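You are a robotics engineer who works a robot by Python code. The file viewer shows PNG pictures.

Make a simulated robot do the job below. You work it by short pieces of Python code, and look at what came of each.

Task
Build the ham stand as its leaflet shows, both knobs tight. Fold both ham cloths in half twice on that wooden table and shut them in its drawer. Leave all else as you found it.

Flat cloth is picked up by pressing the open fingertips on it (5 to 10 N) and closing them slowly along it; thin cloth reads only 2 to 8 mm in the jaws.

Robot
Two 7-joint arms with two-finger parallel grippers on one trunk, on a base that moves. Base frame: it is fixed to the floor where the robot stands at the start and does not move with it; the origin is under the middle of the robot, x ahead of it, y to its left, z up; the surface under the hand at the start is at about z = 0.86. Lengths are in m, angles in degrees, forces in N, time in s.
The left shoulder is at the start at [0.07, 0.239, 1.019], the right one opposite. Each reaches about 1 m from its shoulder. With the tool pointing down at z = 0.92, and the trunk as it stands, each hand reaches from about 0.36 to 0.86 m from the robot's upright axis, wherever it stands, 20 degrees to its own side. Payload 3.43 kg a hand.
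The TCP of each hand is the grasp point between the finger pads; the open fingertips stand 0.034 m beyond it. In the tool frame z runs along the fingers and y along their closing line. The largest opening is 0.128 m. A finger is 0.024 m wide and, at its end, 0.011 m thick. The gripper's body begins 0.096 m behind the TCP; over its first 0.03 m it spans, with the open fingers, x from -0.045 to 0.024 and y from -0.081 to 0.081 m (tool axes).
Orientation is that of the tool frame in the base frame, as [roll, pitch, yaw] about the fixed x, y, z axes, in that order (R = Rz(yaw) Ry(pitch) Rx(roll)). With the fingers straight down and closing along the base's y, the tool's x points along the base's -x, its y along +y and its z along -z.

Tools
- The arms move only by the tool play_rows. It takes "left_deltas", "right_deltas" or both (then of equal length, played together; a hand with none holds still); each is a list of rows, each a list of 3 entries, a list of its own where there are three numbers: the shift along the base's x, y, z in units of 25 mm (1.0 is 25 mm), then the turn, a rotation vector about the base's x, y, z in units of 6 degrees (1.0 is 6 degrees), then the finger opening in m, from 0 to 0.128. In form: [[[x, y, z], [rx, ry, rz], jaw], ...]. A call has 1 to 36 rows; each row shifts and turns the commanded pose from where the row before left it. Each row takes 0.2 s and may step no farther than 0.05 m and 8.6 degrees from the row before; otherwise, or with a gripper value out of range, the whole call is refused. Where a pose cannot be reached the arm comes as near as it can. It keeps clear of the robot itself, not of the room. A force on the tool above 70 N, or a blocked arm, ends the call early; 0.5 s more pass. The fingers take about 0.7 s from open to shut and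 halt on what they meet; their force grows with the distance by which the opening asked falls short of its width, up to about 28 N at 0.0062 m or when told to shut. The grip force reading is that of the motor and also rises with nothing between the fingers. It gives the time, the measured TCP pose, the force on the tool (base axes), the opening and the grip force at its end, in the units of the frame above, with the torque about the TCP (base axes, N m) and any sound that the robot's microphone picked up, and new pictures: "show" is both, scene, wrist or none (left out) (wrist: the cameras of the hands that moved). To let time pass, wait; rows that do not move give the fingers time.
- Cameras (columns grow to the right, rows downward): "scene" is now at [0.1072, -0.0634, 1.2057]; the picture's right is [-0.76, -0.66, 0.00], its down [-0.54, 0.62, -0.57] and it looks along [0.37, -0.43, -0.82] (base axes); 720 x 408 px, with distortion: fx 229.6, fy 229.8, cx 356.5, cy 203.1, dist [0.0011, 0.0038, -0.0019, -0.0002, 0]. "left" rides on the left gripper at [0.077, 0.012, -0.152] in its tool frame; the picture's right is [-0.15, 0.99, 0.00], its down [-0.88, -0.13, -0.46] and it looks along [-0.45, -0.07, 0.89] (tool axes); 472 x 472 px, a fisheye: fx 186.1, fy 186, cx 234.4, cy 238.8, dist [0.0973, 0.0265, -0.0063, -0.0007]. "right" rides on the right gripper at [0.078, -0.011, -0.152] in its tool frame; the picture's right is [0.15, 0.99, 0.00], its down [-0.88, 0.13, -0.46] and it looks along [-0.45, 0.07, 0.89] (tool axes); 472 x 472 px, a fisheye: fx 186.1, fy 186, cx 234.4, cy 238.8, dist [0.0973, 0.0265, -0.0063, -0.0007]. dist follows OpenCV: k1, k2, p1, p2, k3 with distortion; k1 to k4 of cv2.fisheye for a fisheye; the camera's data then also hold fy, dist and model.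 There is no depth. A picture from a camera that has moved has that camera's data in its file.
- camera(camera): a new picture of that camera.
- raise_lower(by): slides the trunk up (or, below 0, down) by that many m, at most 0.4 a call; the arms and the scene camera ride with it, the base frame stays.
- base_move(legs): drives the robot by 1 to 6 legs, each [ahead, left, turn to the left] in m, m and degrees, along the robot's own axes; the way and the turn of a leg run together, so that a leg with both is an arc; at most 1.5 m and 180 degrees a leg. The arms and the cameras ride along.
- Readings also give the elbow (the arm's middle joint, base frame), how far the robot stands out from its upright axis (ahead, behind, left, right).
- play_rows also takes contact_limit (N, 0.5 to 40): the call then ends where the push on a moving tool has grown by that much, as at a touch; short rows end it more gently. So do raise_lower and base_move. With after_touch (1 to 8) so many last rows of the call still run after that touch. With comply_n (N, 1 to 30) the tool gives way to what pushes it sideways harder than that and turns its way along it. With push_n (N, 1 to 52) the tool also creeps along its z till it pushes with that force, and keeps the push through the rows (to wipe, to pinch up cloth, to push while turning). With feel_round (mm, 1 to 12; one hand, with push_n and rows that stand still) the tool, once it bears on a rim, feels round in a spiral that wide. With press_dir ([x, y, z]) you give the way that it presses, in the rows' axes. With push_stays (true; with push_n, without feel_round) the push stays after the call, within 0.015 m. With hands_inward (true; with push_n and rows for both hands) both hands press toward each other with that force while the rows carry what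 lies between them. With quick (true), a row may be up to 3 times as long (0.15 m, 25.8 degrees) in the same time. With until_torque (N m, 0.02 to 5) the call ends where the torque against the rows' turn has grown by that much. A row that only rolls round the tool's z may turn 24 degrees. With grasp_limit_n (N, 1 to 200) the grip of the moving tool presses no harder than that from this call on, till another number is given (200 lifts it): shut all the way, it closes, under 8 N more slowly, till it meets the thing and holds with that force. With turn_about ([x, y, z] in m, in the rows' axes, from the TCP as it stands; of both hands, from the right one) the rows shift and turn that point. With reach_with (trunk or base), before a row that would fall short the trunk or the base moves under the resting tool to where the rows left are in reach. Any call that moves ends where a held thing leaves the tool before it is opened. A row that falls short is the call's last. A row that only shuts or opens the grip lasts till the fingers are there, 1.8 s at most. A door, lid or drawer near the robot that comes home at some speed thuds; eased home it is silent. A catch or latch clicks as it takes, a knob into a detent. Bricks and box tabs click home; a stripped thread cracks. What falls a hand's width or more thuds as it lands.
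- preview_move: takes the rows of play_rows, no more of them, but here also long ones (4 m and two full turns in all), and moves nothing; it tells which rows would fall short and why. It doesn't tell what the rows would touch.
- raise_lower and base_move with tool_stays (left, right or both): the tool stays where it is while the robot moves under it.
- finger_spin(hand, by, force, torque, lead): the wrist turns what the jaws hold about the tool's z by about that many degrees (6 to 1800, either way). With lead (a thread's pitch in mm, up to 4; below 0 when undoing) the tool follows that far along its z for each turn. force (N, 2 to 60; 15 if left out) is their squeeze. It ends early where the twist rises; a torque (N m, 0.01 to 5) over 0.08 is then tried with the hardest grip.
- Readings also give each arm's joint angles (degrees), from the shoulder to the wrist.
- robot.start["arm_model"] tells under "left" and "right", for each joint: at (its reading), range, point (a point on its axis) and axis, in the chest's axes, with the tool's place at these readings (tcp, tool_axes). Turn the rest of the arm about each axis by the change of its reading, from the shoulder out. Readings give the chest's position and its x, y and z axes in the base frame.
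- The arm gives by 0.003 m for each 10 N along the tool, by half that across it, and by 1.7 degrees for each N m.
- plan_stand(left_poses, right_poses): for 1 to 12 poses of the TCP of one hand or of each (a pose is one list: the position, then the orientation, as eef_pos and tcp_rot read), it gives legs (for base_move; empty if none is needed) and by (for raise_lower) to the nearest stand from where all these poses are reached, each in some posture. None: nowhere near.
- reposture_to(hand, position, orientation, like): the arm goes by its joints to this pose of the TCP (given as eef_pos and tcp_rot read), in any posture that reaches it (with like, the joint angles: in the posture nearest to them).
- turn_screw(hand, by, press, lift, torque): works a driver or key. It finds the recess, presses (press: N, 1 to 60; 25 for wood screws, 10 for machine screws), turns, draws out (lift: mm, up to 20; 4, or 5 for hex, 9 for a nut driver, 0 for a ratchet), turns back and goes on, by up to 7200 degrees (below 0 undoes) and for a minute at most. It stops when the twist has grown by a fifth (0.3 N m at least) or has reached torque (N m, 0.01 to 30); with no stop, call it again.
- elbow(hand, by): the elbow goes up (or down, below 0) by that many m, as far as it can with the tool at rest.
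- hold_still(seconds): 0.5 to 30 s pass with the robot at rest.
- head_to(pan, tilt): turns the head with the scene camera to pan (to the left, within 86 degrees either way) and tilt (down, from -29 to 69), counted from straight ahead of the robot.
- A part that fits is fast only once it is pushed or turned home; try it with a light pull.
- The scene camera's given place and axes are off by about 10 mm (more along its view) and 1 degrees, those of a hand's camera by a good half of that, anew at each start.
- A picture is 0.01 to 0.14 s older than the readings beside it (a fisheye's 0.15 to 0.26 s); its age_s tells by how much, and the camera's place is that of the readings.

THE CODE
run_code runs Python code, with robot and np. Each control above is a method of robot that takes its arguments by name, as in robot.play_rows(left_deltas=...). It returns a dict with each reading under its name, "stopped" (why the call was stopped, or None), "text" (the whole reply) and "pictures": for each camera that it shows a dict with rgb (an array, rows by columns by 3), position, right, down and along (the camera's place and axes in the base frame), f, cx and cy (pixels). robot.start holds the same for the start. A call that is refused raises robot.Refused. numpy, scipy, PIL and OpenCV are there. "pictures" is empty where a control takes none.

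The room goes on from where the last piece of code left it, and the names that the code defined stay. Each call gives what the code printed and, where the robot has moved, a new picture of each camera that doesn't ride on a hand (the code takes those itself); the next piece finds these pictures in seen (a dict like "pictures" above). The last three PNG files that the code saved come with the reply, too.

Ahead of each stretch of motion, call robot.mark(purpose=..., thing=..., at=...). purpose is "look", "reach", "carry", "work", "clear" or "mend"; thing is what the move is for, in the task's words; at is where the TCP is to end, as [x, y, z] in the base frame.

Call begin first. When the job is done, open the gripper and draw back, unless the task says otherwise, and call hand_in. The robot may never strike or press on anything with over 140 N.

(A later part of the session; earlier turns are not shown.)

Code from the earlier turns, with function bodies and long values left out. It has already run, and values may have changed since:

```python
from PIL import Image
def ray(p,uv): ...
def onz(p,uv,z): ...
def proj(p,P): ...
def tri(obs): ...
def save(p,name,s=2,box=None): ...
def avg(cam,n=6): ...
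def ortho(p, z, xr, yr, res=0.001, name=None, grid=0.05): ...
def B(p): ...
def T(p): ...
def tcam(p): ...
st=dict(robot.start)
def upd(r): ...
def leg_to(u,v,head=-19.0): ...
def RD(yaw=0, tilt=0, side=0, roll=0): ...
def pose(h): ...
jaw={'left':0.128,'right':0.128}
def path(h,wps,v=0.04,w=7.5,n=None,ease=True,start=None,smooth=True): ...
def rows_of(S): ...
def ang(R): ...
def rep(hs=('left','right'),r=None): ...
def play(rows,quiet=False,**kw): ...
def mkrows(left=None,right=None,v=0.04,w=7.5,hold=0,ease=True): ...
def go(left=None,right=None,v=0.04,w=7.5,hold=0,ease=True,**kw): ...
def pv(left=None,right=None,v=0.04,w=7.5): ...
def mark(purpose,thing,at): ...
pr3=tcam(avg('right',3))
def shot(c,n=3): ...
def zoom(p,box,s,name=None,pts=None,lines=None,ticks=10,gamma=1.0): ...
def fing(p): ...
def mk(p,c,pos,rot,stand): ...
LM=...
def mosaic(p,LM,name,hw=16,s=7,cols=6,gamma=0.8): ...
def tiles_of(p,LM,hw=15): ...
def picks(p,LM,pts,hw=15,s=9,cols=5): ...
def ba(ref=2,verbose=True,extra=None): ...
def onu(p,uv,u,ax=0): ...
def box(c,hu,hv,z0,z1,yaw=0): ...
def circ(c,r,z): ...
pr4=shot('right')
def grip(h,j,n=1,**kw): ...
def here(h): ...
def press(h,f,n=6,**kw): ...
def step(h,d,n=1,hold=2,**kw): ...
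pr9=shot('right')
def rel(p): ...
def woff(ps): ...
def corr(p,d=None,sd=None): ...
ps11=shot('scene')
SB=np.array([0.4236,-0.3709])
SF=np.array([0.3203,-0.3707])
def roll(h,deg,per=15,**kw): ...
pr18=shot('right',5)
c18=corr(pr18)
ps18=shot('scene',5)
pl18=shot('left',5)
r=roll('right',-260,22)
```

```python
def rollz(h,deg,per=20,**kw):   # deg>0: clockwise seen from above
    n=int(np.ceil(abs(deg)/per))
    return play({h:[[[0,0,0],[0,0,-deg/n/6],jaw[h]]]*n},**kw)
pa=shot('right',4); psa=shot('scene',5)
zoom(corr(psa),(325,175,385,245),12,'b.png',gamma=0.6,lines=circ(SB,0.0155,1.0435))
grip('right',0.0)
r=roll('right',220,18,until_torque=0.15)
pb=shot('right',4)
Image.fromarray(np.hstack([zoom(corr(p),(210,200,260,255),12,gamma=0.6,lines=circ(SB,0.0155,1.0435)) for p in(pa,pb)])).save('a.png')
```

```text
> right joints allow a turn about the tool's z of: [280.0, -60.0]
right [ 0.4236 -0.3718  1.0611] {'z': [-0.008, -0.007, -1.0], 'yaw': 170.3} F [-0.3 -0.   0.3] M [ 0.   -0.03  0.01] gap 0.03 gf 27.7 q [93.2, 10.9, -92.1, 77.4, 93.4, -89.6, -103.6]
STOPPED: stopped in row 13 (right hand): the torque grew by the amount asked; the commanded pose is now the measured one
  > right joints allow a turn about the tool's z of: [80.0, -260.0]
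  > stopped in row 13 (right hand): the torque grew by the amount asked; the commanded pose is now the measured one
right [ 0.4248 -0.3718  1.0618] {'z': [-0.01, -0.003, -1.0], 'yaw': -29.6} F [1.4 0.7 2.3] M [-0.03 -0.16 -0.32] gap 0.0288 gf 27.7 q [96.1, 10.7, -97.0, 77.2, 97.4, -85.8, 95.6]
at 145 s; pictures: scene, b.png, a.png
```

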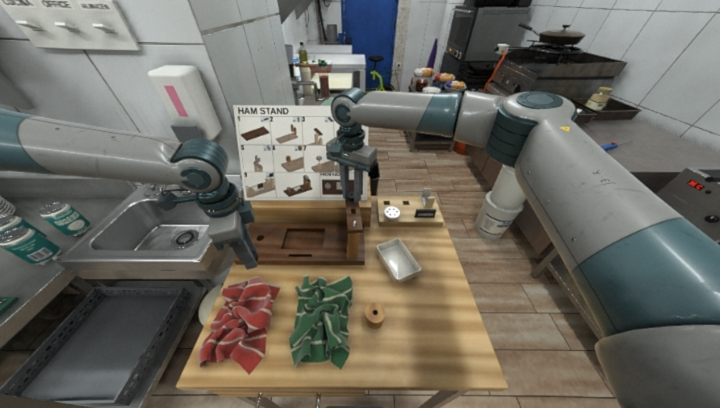

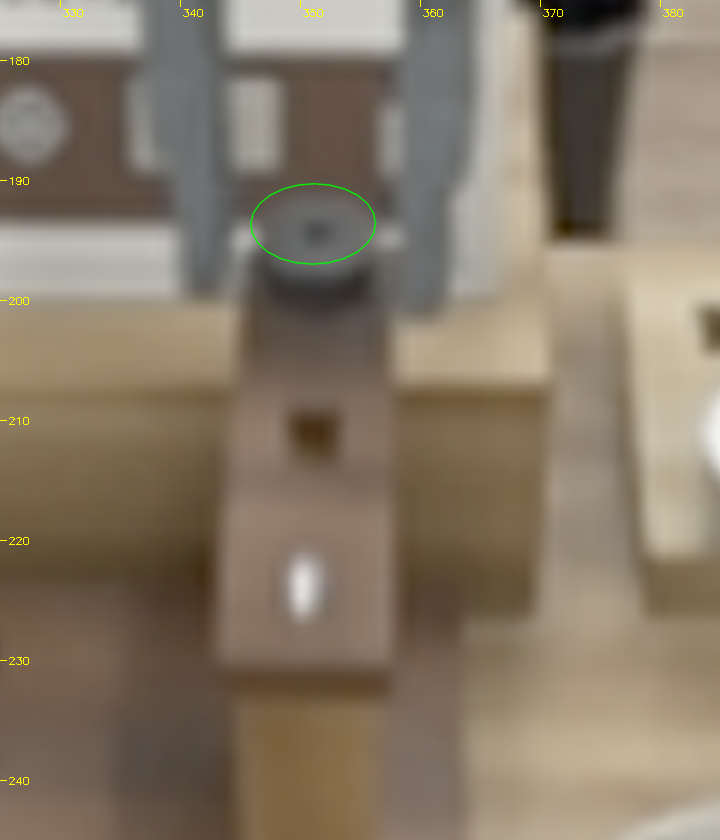

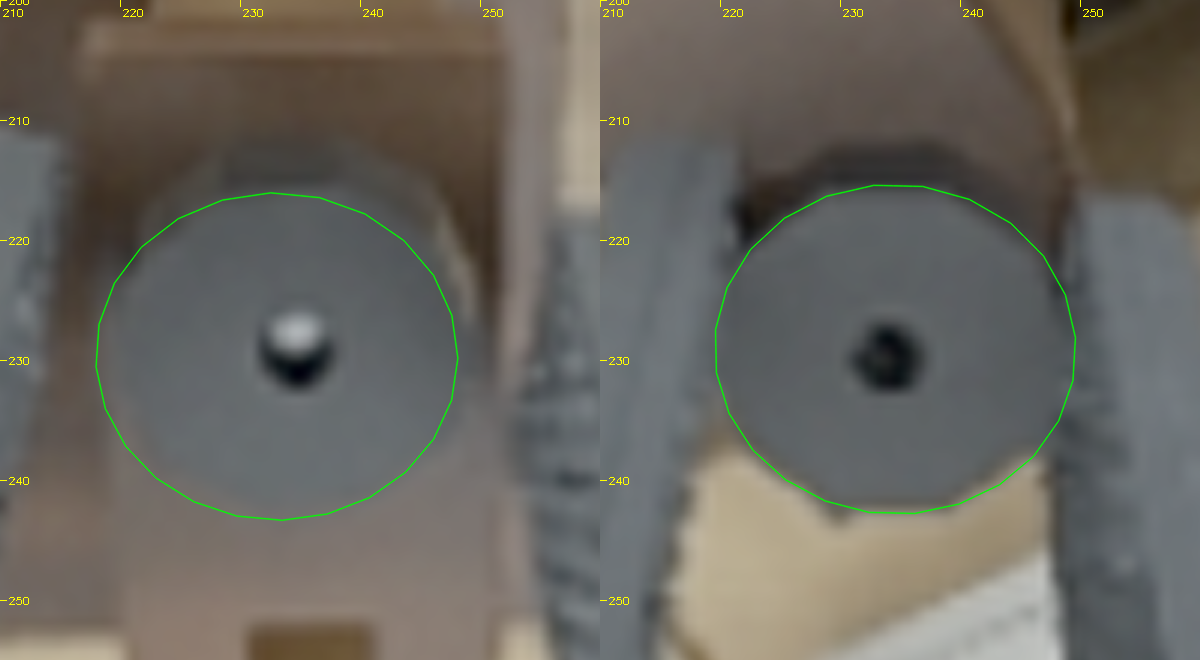

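```python
for i in range(3):
    r=roll('right',6,3,quiet=True); print(ang(pose('right')[1]),st['right_moment'],st['right_force'],st['right_finger_gap'],[l for l in r['text'].split('\n') if 'sound' in l])
    if st['right_moment'][2]>0.45: break
psb=shot('scene',5)
Image.fromarray(np.hstack([zoom(corr(p),(225,175,385,275),5,gamma=0.6) for p in(psa,psb)])).save('a.png')
```

```text
{'z': [-0.005, -0.005, -1.0], 'yaw': -34.4} [-0.1, -0.21, 0.03] [0.3, 0.4, 0.4] 0.0288 []
{'z': [-0.006, -0.004, -1.0], 'yaw': -39.7} [-0.04, -0.02, 0.42] [-0.2, -0.1, 0.5] 0.0288 []
{'z': [-0.005, -0.002, -1.0], 'yaw': -45.7} [0.02, -0.15, 0.53] [1.6, -1.0, 0.8] 0.0288 []
at 147 s; pictures: scene, a.png
```

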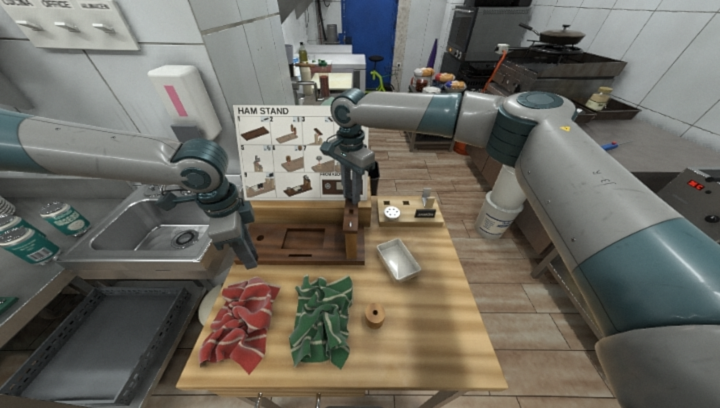

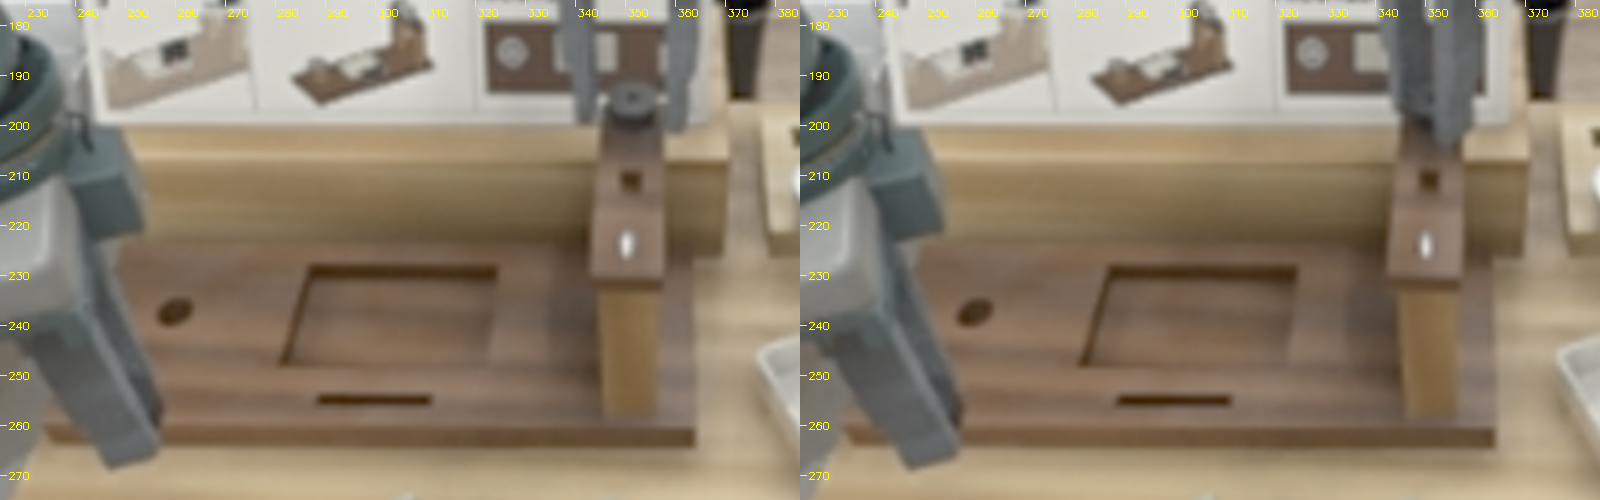

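```python
pc=shot('right',4)
for i in range(2):
    r=roll('right',7,3.5,quiet=True); print(ang(pose('right')[1]),st['right_moment'],st['right_force'],st['right_finger_gap'],[l for l in r['text'].split('\n') if 'sound' in l])
    if st['right_moment'][2]>0.75: break
pd=shot('right',4)
Image.fromarray(np.hstack([zoom(corr(p),(210,200,260,255),10,gamma=0.5) for p in(pb,pc,pd)])).save('a.png')
```

```text
{'z': [-0.005, -0.002, -1.0], 'yaw': -52.7} [-0.02, -0.04, 0.64] [1.5, -0.7, 0.7] 0.0288 []
{'z': [-0.007, 0.002, -1.0], 'yaw': -59.3} [0.02, -0.1, 0.74] [0.3, 1.0, -0.1] 0.0291 []
at 149 s; pictures: scene, a.png
```

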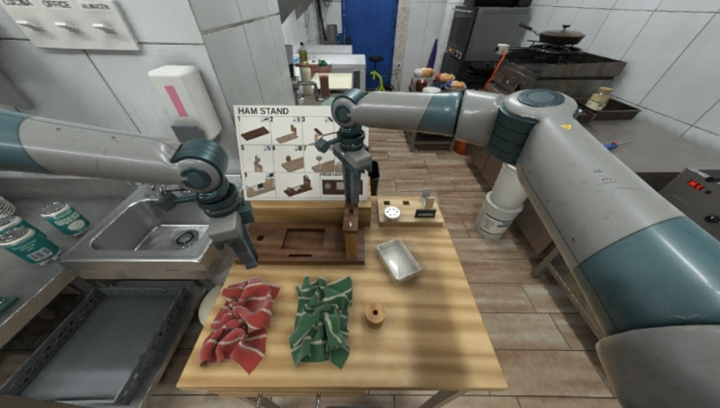

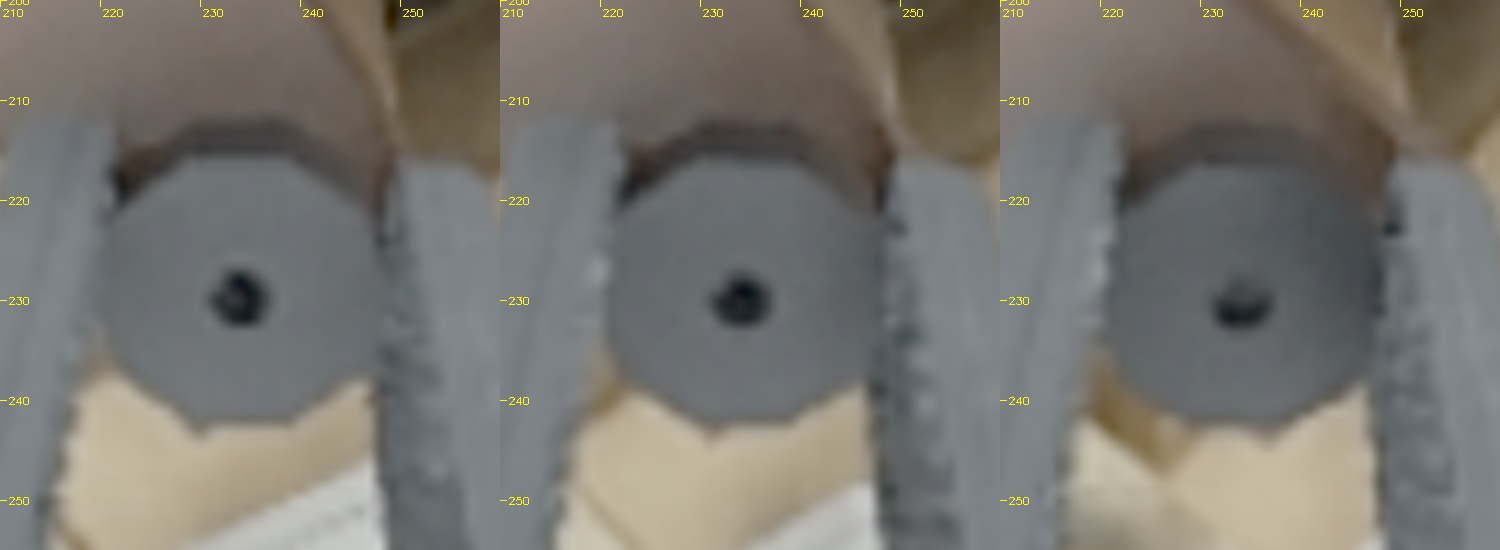

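```python
c4=corr(pr4); c9=corr(pr9); c3=corr(pr3); cs=corr(ps11)
zoom(c4,(145,130,240,240),9,'a.png',gamma=0.8,ticks=5)
zoom(c9,(215,80,315,160),10,'b.png',gamma=1.2,ticks=5)
zoom(cs,(380,160,450,210),16,'c.png',gamma=1.0,ticks=5);
```

```text
at 149 s; pictures: a.png, b.png, c.png
```

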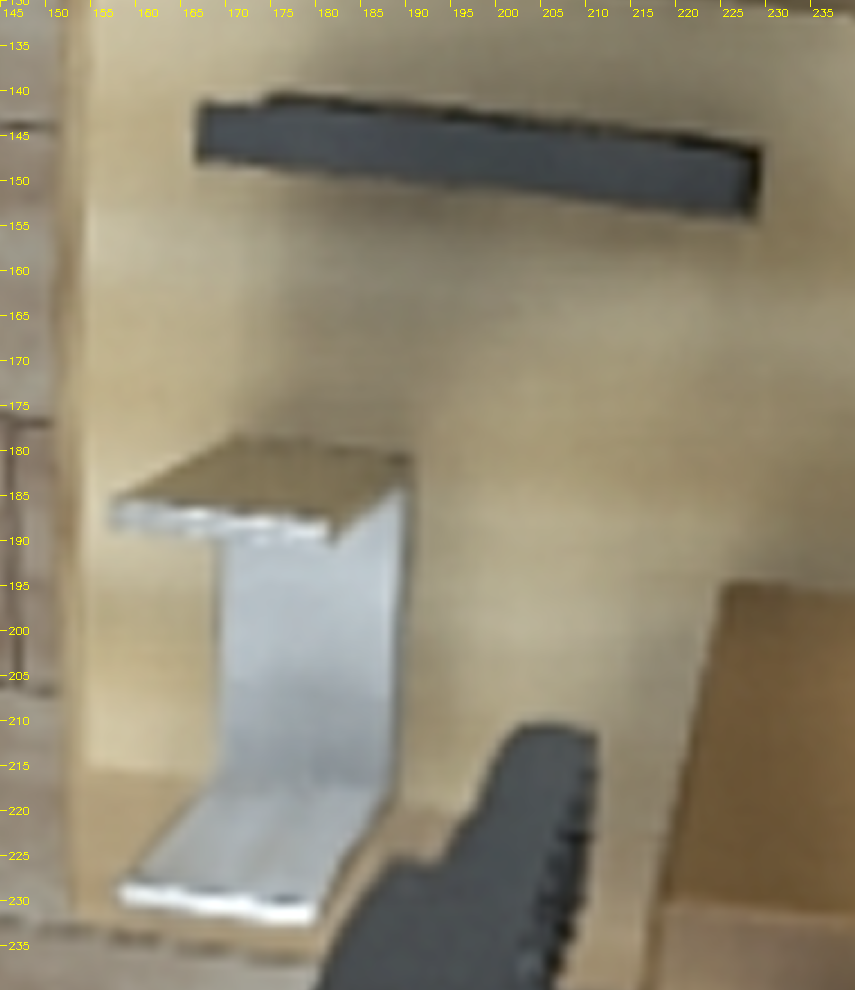

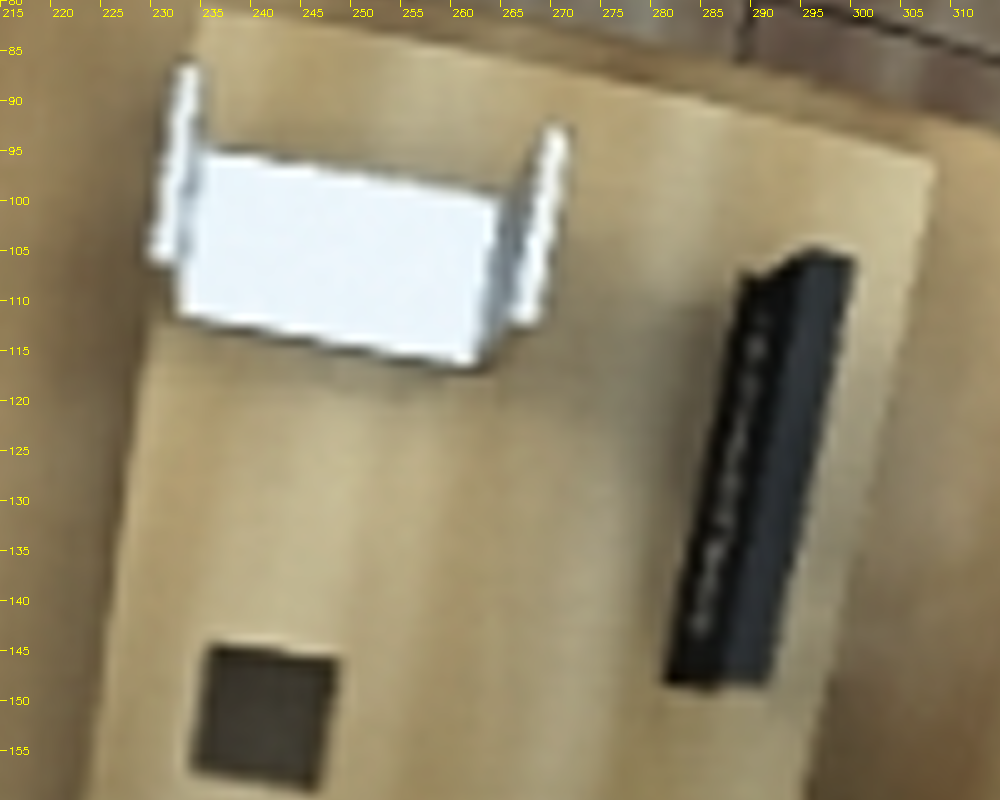

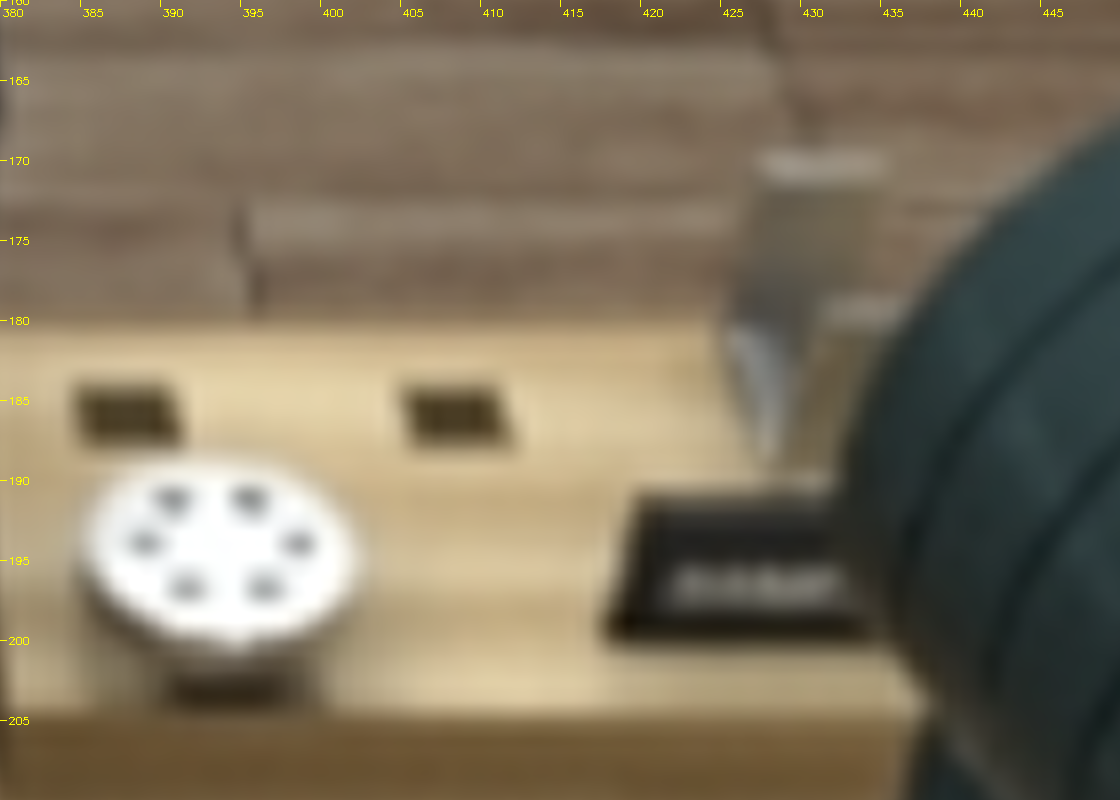

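```python
Y=[tri([(c4,a),(c9,b)]) for a,b in(((157.3,186.7),(270.7,92.5)),((181.8,189.3),(267.3,112.5)),((158.3,229),(234,86.5)),((179.8,231.7),(231.3,106.3)))]
for y in Y: print(y)
YK=np.mean([y[0] for y in Y],0); print('yoke top centre',YK)
G=[tri([(c4,a),(c9,b)]) for a,b in(((167,141.2),(300.8,105.8)),((166.8,147.8),(295.8,104.6)),((227.5,147.3),(291.8,148.7)),((226.7,154.3),(287,148.5)))]
for y in G: print(y)
SG=np.mean([y[0] for y in G],0); print('sign top centre',SG)
mark('clear','knob',[0.4236,-0.372,1.11])
play({'right':[[[0,0,0],[0,0,0],0.046]]},quiet=True)
r=go(right=[([0.4236,-0.372,1.11],RD(yaw=-55),0.05)],quiet=True)
mark('carry','second knob',[*SF,1.077])
r=go(right=[([0.45,-0.52,1.10],RD(yaw=10),0.07),([YK[0],YK[1],1.03],RD(yaw=90),0.085)],left=[([0.25,-0.17,1.09],RD(yaw=-45)),([0.30,-0.30,1.10],RD(yaw=20)),([*SF,1.09],RD(yaw=60))])
pl19=shot('left',4); cl19=corr(pl19); pr19=shot('right'); c19=corr(pr19)
zoom(cl19,(140,165,310,295),7,'a.png',lines=circ(SF,0.003,1.034)+circ(SB,0.003,1.04)+circ(SB,0.0155,1.04)+box((SF+SB)/2,0.072,0.02,1.02,1.02)+box((SF+SB)/2,0.01,0.006,1.02,1.02),gamma=0.6);
zoom(c19,(170,150,320,260),7,'b.png',lines=box(YK,0.03,0.015,YK[2],YK[2]));
```

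```text
(array([ 0.5313, -0.6739,  0.9358]), [0.0006, 0.0006])
(array([ 0.5313, -0.6437,  0.9367]), [0.0005, 0.0005])
(array([ 0.5855, -0.6732,  0.9373]), [0.0004, 0.0004])
(array([ 0.5851, -0.6442,  0.9378]), [0.0001, 0.0001])
yoke top centre [ 0.5583 -0.6588  0.9369]
(array([ 0.4796, -0.6677,  0.9243]), [0.0006, 0.0006])
(array([ 0.4872, -0.6683,  0.9218]), [0.0005, 0.0005])
(array([ 0.4798, -0.5982,  0.9246]), [0.0005, 0.0005])
(array([ 0.4876, -0.5975,  0.9241]), [0.0001, 0.0001])
sign top centre [ 0.4835 -0.6329  0.9237]
  > left joints allow a turn about the tool's z of: [310.0, -60.0]
  > right joints allow a turn about the tool's z of: [240.0, -100.0]
left [ 0.3207 -0.3713  1.0908] {'z': [-0.002, 0.001, -1.0], 'yaw': 59.9} F [-0.3  0.2  0. ] M [-0.03 -0.05  0.  ] gap 0.0308 gf 27.8 q [118.4, 11.8, -120.6, 101.6, 115.2, -63.2, 135.8]
right [ 0.5591 -0.6587  1.0294] {'z': [-0.002, 0.003, -1.0], 'yaw': 90.2} F [-0.5  0.5  0.8] M [-0.08 -0.1  -0.01] gap 0.0851 gf 0.1 q [89.9, 24.7, -92.2, 49.0, 91.5, -88.0, -65.8]
at 157 s; pictures: scene, a.png, b.png
```

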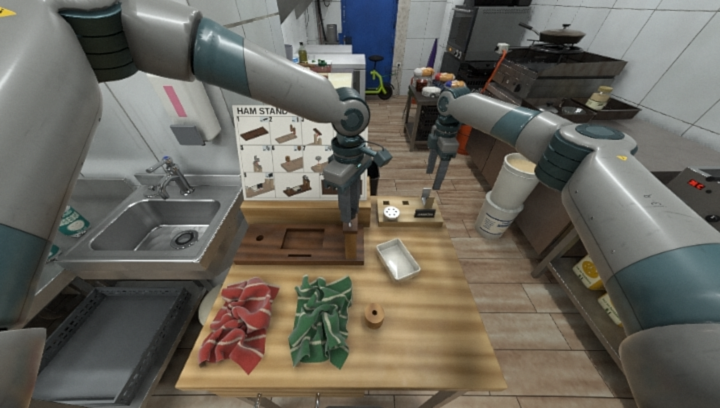

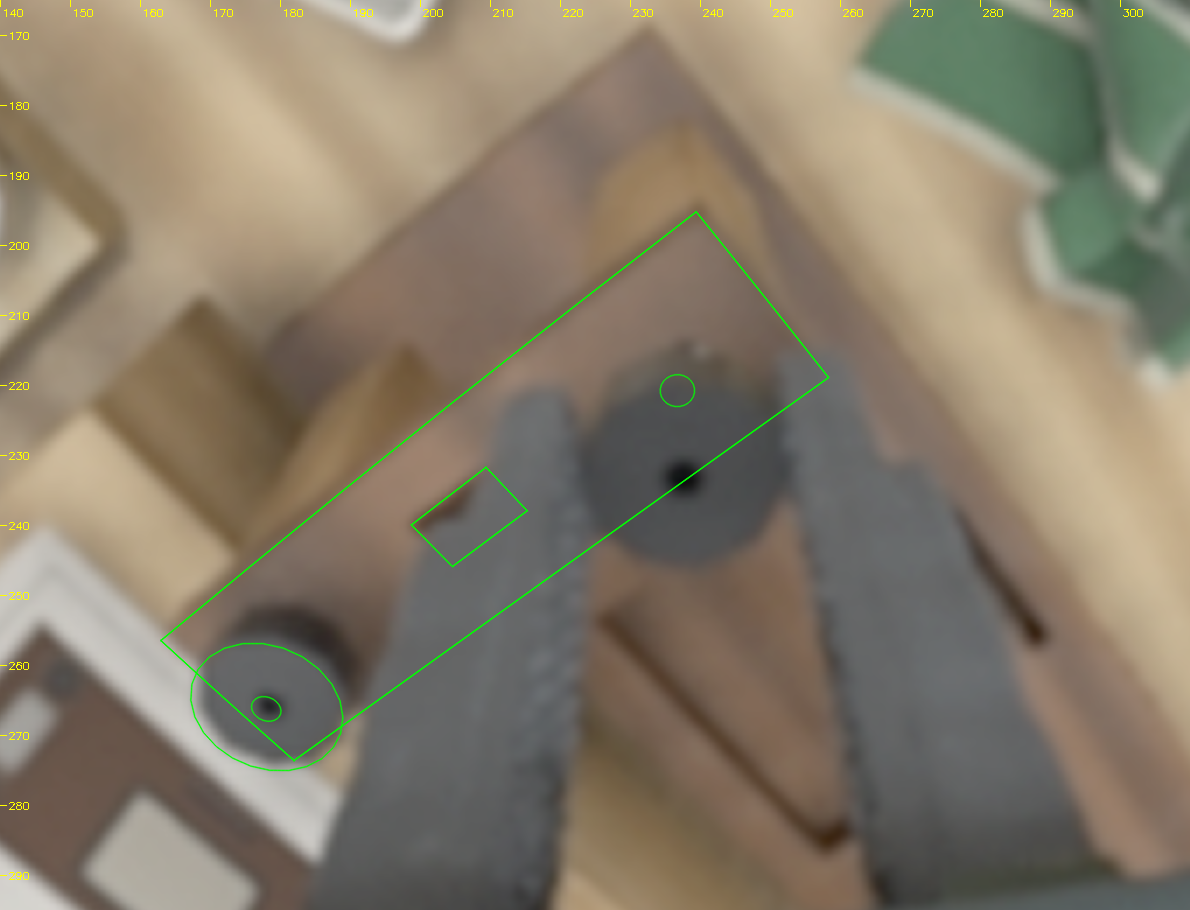

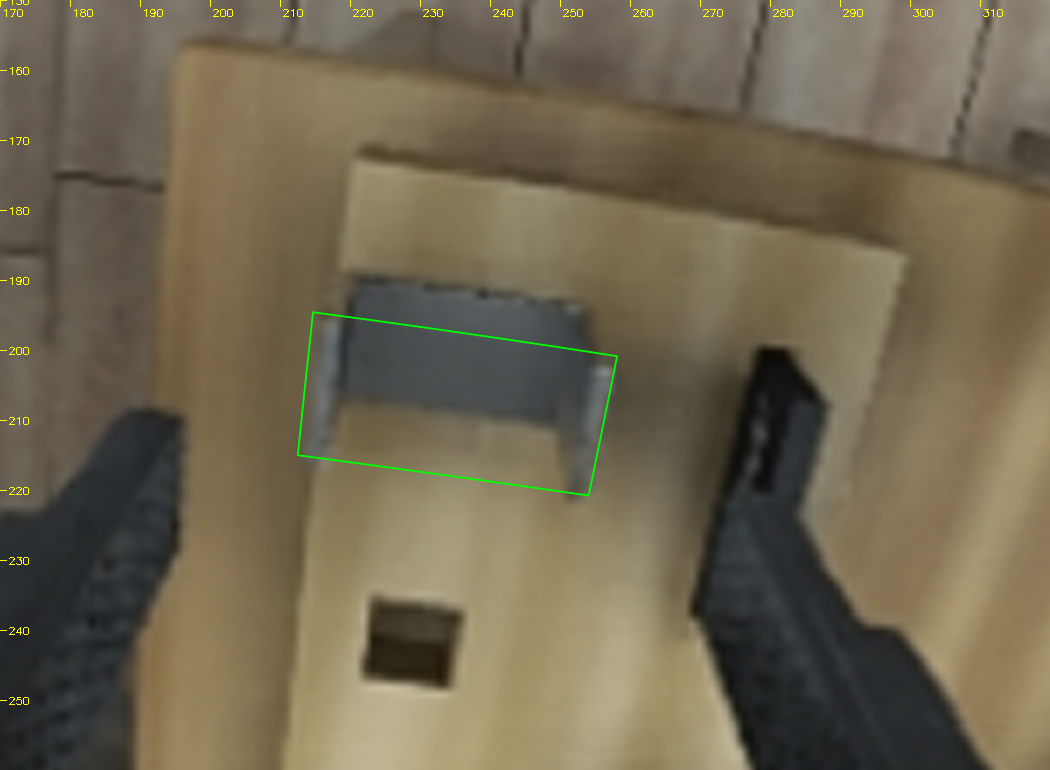

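```python
mark('work','second knob',[*SF,1.06])
r=go(left=[([*SF,1.084],RD(yaw=60)),([*SF,1.06],)],v=0.003,contact_limit=4)
zc=here('left')[2]
if zc<1.069:
    r=roll('left',250,18,push_n=4,until_torque=0.15)
```

```text
STOPPED: stopped in row 9 (left hand): the force on the tool changed by as much as was asked; the commanded pose now lies on the row's line, as far along as the tool got
  > left joints allow a turn about the tool's z of: [310.0, -60.0]
  > stopped in row 9 (left hand): the force on the tool changed by as much as was asked; the commanded pose now lies on the row's line, as far along as the tool got
left [ 0.3208 -0.3699  1.0741] {'z': [-0.002, -0.001, -1.0], 'yaw': 59.9} F [-0.4  0.2  0.8] M [-0.03 -0.05  0.01] gap 0.0308 gf 27.9 q [117.5, 11.4, -122.0, 101.9, 114.2, -61.4, 136.2]
at 159 s; pictures: scene
```

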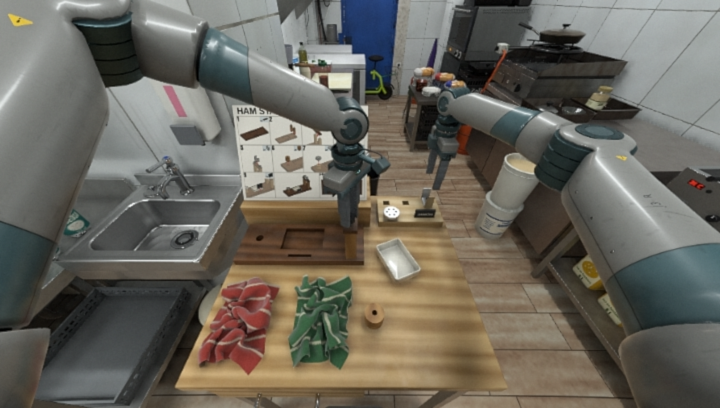

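```python
r=press('left',6,3,feel_round=3)
```

```text
STOPPED: stopped in row 3 (left hand): it sank and bears again, or is held from two sides; the commanded pose is now the measured one
  > left joints allow a turn about the tool's z of: [310.0, -50.0]
  > the left tool went since the first touch: [-0.0014, -0.0006, -0.01]
  > stopped in row 3 (left hand): it sank and bears again, or is held from two sides; the commanded pose is now the measured one
left [ 0.3188 -0.3709  1.0641] {'z': [0.002, 0.001, -1.0], 'yaw': 60.0} F [ 0.3 -0.3  0.7] M [-0.03 -0.    0.  ] gap 0.0308 gf 27.7 q [116.6, 11.3, -122.2, 102.5, 112.6, -60.7, 137.6]
at 166 s; pictures: scene
```

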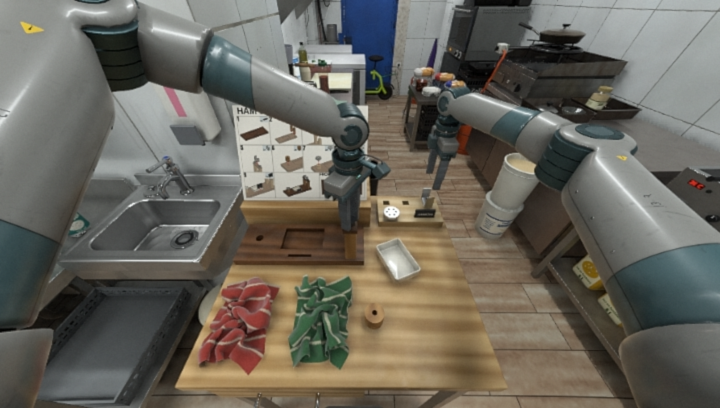

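```python
tot=0
def brief(h,r): print(here(h),ang(pose(h)[1]),'M',st[h+'_moment'],'F',st[h+'_force'],st[h+'_finger_gap'],st[h+'_joint angles'],r['stopped'],[l for l in r['text'].split('\n') if 'sound' in l or 'reach' in l])
r=rollz('left',260,20,push_n=4,until_torque=0.15,quiet=True); brief('left',r); tot+=260
for i in range(4):
    if r['stopped']: break
    play({'left':[[[0,0,0],[0,0,0],0.042]]},quiet=True)
    r=rollz('left',-260,23,quiet=True)
    grip('left',0.0,quiet=True)
    r=rollz('left',260,22,until_torque=0.15,quiet=True); brief('left',r); tot+=260
print(tot)
```

```text
[ 0.3193 -0.3713  1.0634] {'z': [-0.006, 0.004, -1.0], 'yaw': 159.6} M [-0.03, -0.06, 0.05] F [-1.0, 0.0, 2.8] 0.0308 [96.6, 17.7, -95.3, 101.9, 95.4, -85.7, -116.8] None []
[ 0.3186 -0.3709  1.0614] {'z': [0.002, 0.001, -1.0], 'yaw': 160.1} M [-0.16, -0.08, 0.04] F [0.0, -0.8, 0.4] 0.0302 [97.0, 17.8, -96.1, 102.6, 95.2, -84.7, -115.9] None []
[ 0.3193 -0.371   1.0613] {'z': [-0.003, 0.001, -1.0], 'yaw': 160.1} M [-0.15, -0.06, 0.02] F [-0.8, -0.2, 0.2] 0.0288 [96.7, 17.8, -95.7, 102.1, 95.4, -85.1, -116.2] None []
[ 0.3189 -0.3705  1.0614] {'z': [-0.001, -0.002, -1.0], 'yaw': 160.0} M [-0.16, -0.04, 0.0] F [0.0, -1.0, 0.1] 0.03 [96.8, 18.0, -95.9, 102.5, 95.3, -84.7, -116.2] None []
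[ 0.3189 -0.3705  1.0613] {'z': [0.001, -0.002, -1.0], 'yaw': 160.1} M [-0.25, -0.01, 0.03] F [-0.7, -0.9, 0.0] 0.0308 [96.8, 18.0, -95.9, 102.5, 95.1, -84.7, -116.0] None []
1300
at 199 s; pictures: scene
```

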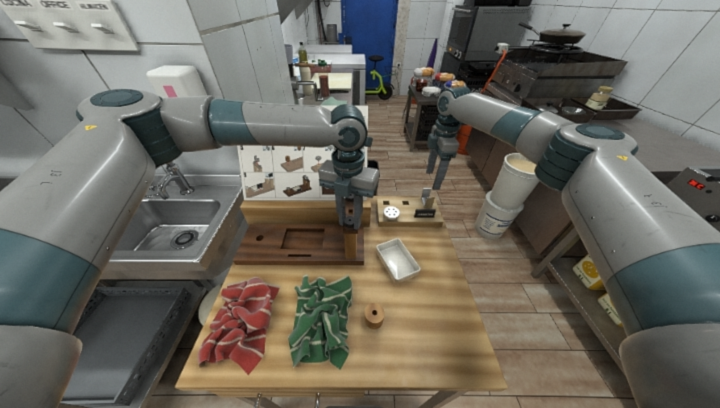

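```python
play({'left':[[[0,0,0],[0,0,0],0.042]]},quiet=True)
r=rollz('left',-260,23,quiet=True)
grip('left',0.0,quiet=True)
rows=[[[0,0,0],[0,0,-18/6],0.0]]*5+[[[0,0,0],[0,0,-7/6],0.0]]*22
r=play({'left':rows},until_torque=0.45,quiet=True); brief('left',r)
```

```text
[ 0.319  -0.3709  1.0619] {'z': [-0.002, 0.004, -1.0], 'yaw': -128.1} M [-0.11, -0.06, -0.45] F [0.0, -0.6, -0.1] 0.0288 [98.6, 17.6, -98.0, 102.2, 96.7, -83.2, -44.5] stopped in row 20 (left hand): the torque grew by the amount asked; the commanded pose is now the measured one []
at 208 s; pictures: scene
```

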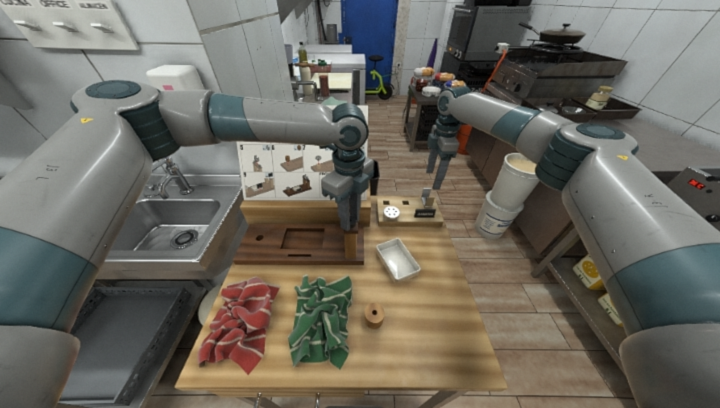

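```python
r=rollz('left',14,4,quiet=True); brief('left',r)
for i in range(4):
    if st['left_moment'][2]>0.70: break
    r=rollz('left',7,3.5,quiet=True); brief('left',r)
pl20=shot('left',4); zoom(corr(pl20),(170,165,340,295),7,'a.png',gamma=0.6);
```

```text
[ 0.3198 -0.3704  1.0619] {'z': [0.004, 0.003, -1.0], 'yaw': -139.7} M [-0.09, -0.18, 0.68] F [0.9, -1.2, -0.2] 0.0288 [98.0, 17.7, -97.2, 102.5, 95.9, -83.9, -55.9] None []
[ 0.3197 -0.3703  1.0619] {'z': [0.008, 0.003, -1.0], 'yaw': -146.7} M [-0.16, -0.08, 0.63] F [1.5, -1.4, -0.2] 0.0291 [97.7, 17.9, -96.8, 102.7, 95.4, -84.1, -62.7] None []
[ 0.3189 -0.3706  1.0619] {'z': [0.002, -0.001, -1.0], 'yaw': -153.9} M [-0.13, -0.13, 0.5] F [0.2, -1.3, -0.2] 0.0302 [98.3, 17.8, -97.4, 102.6, 96.3, -83.5, -70.1] None []
[ 0.319  -0.3706  1.0619] {'z': [0.005, 0.002, -1.0], 'yaw': -161.1} M [-0.14, -0.1, 0.38] F [0.5, -1.1, 0.0] 0.0308 [98.0, 17.8, -96.9, 102.6, 95.9, -84.0, -77.3] None []
[ 0.3191 -0.3706  1.0619] {'z': [0.005, -0.001, -1.0], 'yaw': -168.2} M [-0.11, -0.09, 0.28] F [0.2, -1.2, -0.2] 0.0308 [97.6, 17.9, -96.5, 102.7, 95.6, -84.3, -84.3] None []
at 212 s; pictures: scene, a.png
```

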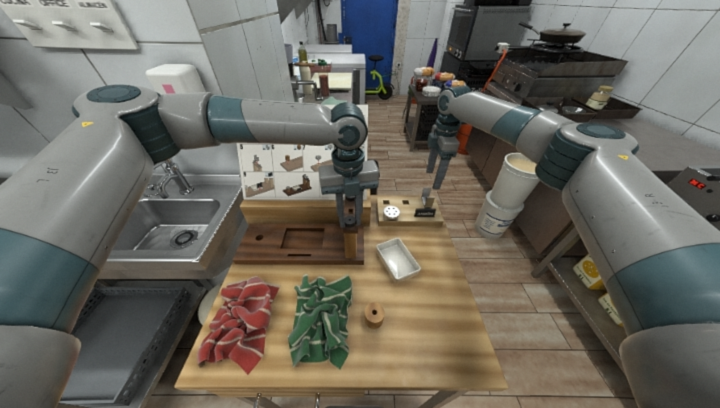

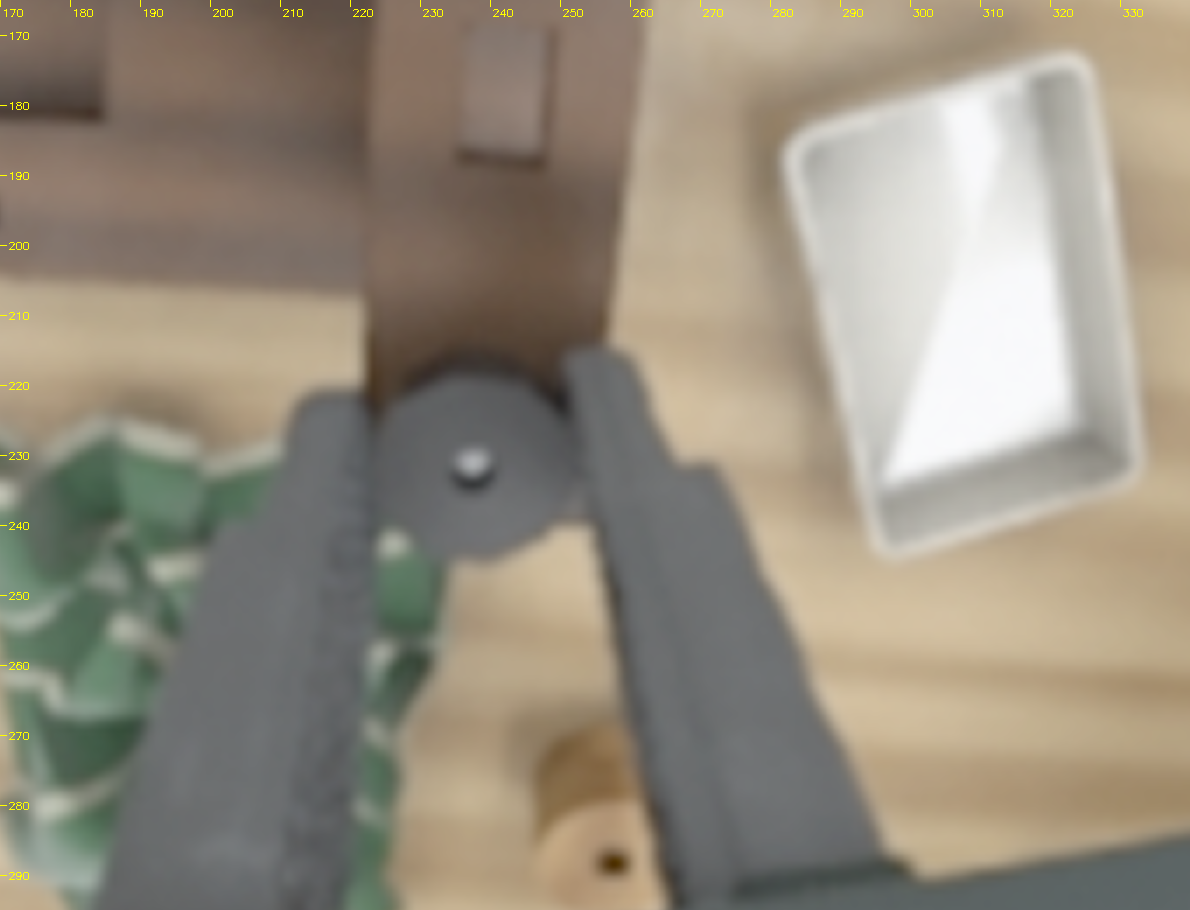

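```python
mark('clear','second knob',[0.319,-0.371,1.11])
play({'left':[[[0,0,0],[0,0,0],0.046]]},quiet=True)
r=go(left=[([0.319,-0.371,1.11],RD(yaw=-160),0.05)],quiet=True)
pl21=shot('left',4)
BK=LM['block'][:2]
mark('reach','yoke and round block',[YK[0],YK[1],0.953])
r=go(left=[([0.21,-0.41,1.08],RD(yaw=-125),0.065),([*BK,0.975],RD(yaw=-90),0.068)],right=[([YK[0],YK[1]+0.0005,0.953],RD(yaw=90),0.076)])
pl22=shot('left',4); cl22=corr(pl22); pr22=shot('right'); c22=corr(pr22)
zoom(cl22,(180,165,300,265),8,'a.png',lines=circ(BK,0.0225,0.9138)+circ(BK,0.006,0.9138)+circ(BK,0.0225,0.875),gamma=0.7)
zoom(c22,(180,170,300,270),8,'b.png',lines=box(YK,0.029,0.015,YK[2],YK[2]));
ps22=shot('scene',5); zoom(corr(ps22),(320,175,400,345),6,'c.png',gamma=0.7);
```

```text
> left joints allow a turn about the tool's z of: [200.0, -140.0]
  > right joints allow a turn about the tool's z of: [240.0, -100.0]
left [ 0.1315 -0.4317  0.9752] {'z': [0.0, 0.003, -1.0], 'yaw': -90.1} F [-0.6  0.1  0. ] M [-0.01 -0.12  0.01] gap 0.0666 gf 0.0 q [94.4, 5.2, -105.5, 124.8, 84.7, -75.3, 29.5]
right [ 0.5573 -0.6582  0.9532] {'z': [0.0, -0.002, -1.0], 'yaw': 90.2} F [-0.7  0.2  1.1] M [-0.04 -0.13  0.02] gap 0.0759 gf 0.0 q [84.0, 23.9, -92.2, 47.6, 88.8, -82.7, -66.1]
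at 217 s; pictures: scene, a.png, b.png, c.png
```

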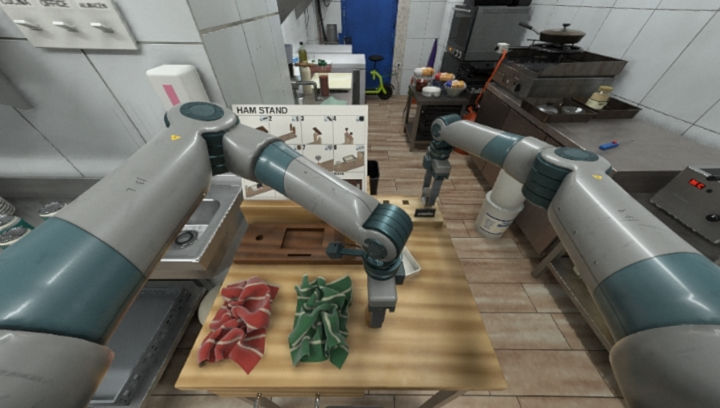

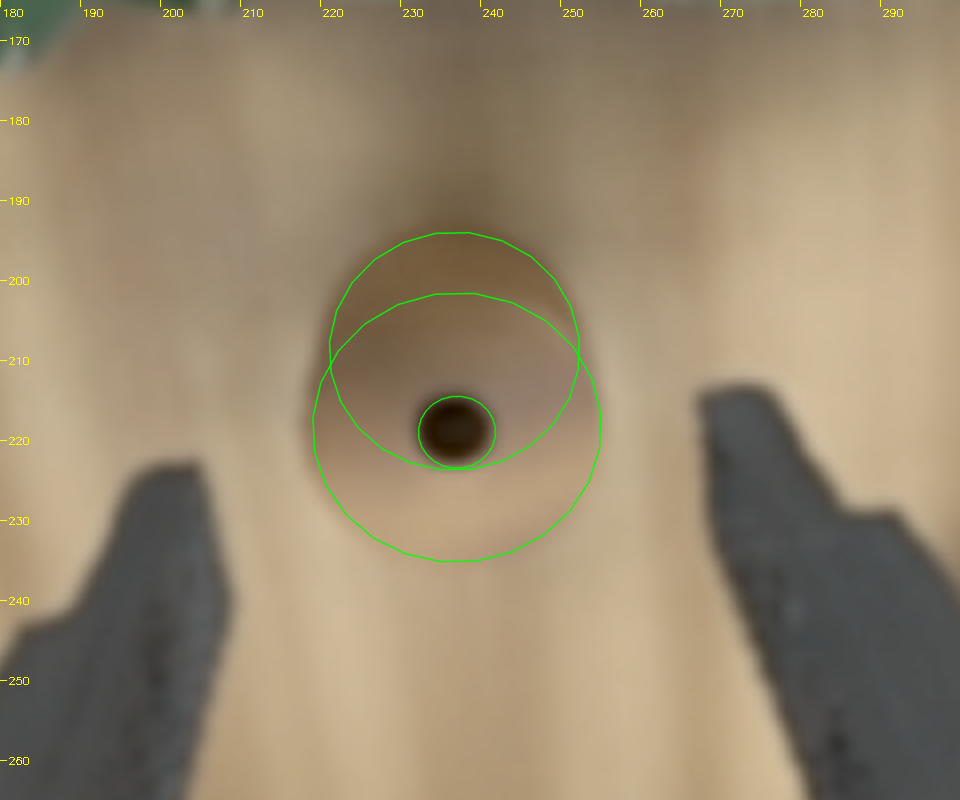

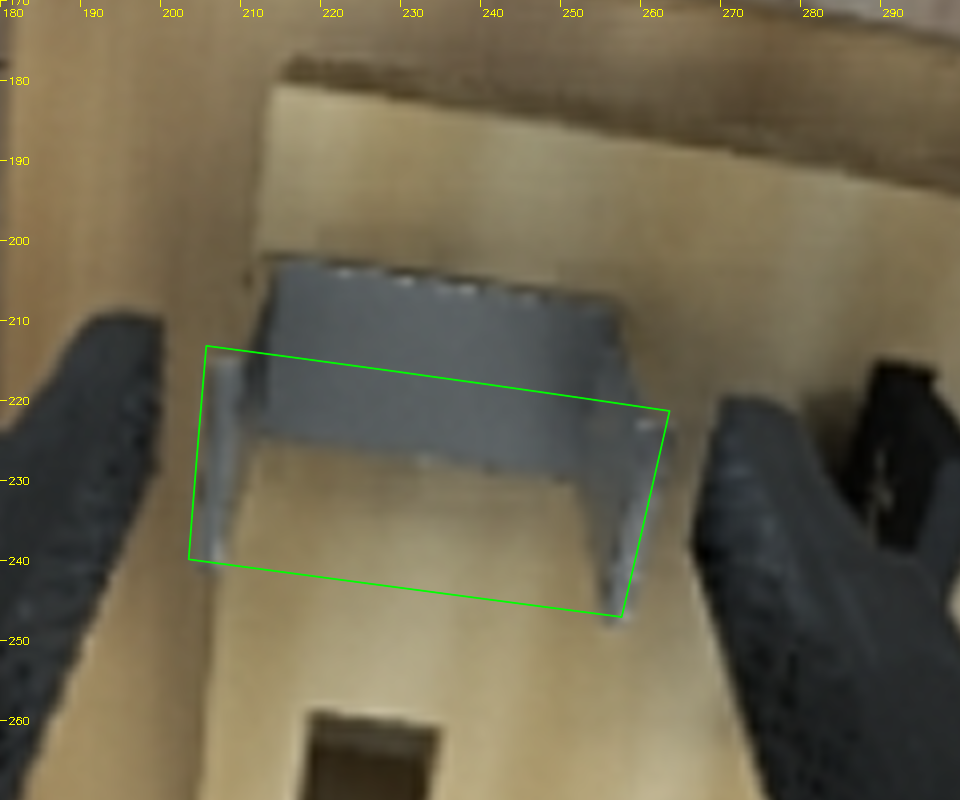

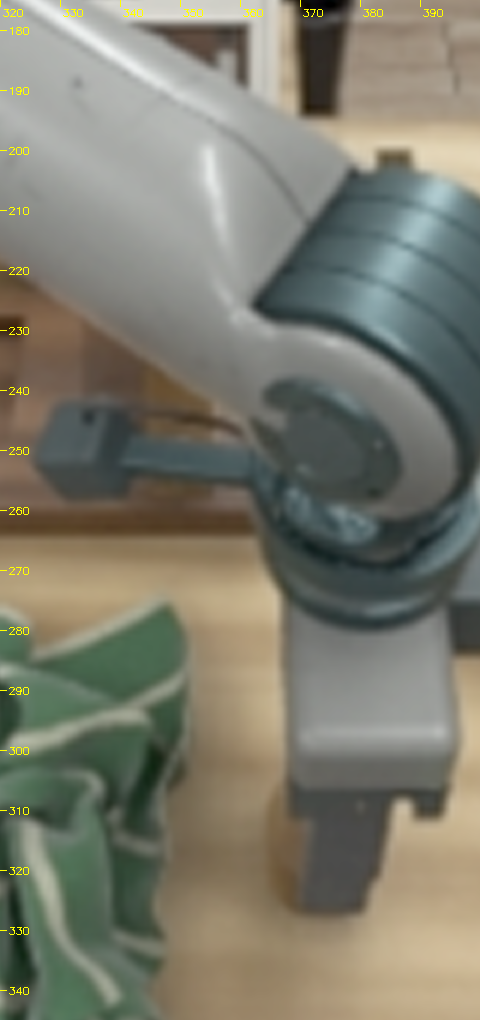

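```python
r=go(left=[([0.1318,-0.4316,0.922],RD(yaw=-90),0.06)],right=[([0.558,-0.6573,0.953],RD(yaw=90),0.068)],v=0.025,quiet=True)
r=play({'left':[[[0,0,0],[0,0,0],0.0]],'right':[[[0,0,0],[0,0,0],0.0]]})
gb=pose('left'); gy=pose('right')
mark('carry','yoke',[0.372,-0.371,1.087])
r=go(left=[(gb[0]+[0,0,0.025],)],right=[(gy[0]+[0,0,0.025],)],v=0.013,ease=False,quiet=True)
RH=LM['round'][:2]
r=go(left=[([0.135,-0.42,0.995],RD(yaw=-90)),([0.19,-0.2,1.0],),([0.33,-0.085,0.99],)],right=[([0.55,-0.655,1.02],RD(yaw=90)),([0.40,-0.52,1.14],),([0.372,-0.42,1.14],)])
pr23=shot('right',4); c23=corr(pr23); pl23=shot('left',4); cl23=corr(pl23)
SL=np.array([0.3717,-0.3712])
zoom(c23,(170,180,310,290),8,'a.png',lines=box(SL,0.01,0.006,1.02,1.02)+circ(SF,0.003,1.04)+circ(SB,0.003,1.04),gamma=0.7)
zoom(cl23,(190,160,320,270),8,'b.png',lines=circ(RH,0.012,0.886)+circ(here('left'),0.006,here('left')[2]-0.0082),gamma=0.7)
ps23=shot('scene',5); zoom(corr(ps23),(325,150,400,245),10,'c.png',gamma=0.7);
```

```text
> left joints allow a turn about the tool's z of: [200.0, -150.0]
  > right joints allow a turn about the tool's z of: [240.0, -100.0]
left [ 0.1319 -0.4316  0.9215] {'z': [-0.007, 0.007, -1.0], 'yaw': -90.2} F [-0.7  0.4  0.3] M [-0.07 -0.12  0.  ] gap 0.047 gf 27.9 q [89.2, 4.6, -110.0, 122.4, 78.4, -73.8, 29.3]
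right [ 0.5587 -0.6578  0.9527] {'z': [-0.003, 0.002, -1.0], 'yaw': 89.8} F [-0.4  0.2  0.1] M [-0.02 -0.16  0.01] gap 0.0574 gf 28.1 q [84.0, 23.4, -91.9, 46.5, 89.0, -83.0, -66.4]
  > left joints allow a turn about the tool's z of: [140.0, -200.0]
  > right joints allow a turn about the tool's z of: [190.0, -150.0]
left [ 0.3302 -0.0854  0.9895] {'z': [0.002, -0.005, -1.0], 'yaw': -89.7} F [-0.5  0.5 -0.4] M [-0.09 -0.1   0.01] gap 0.047 gf 28.2 q [99.9, 50.5, -111.9, 109.5, 91.1, -74.1, -32.2]
right [ 0.3716 -0.4196  1.1401] {'z': [0.007, -0.002, -1.0], 'yaw': 89.8} F [-0.1 -0.1 -1.8] M [ 0.04 -0.02  0.01] gap 0.0574 gf 27.7 q [99.3, 19.7, -88.0, 92.8, 98.4, -94.5, -16.1]
at 224 s; pictures: scene, a.png, b.png, c.png
```

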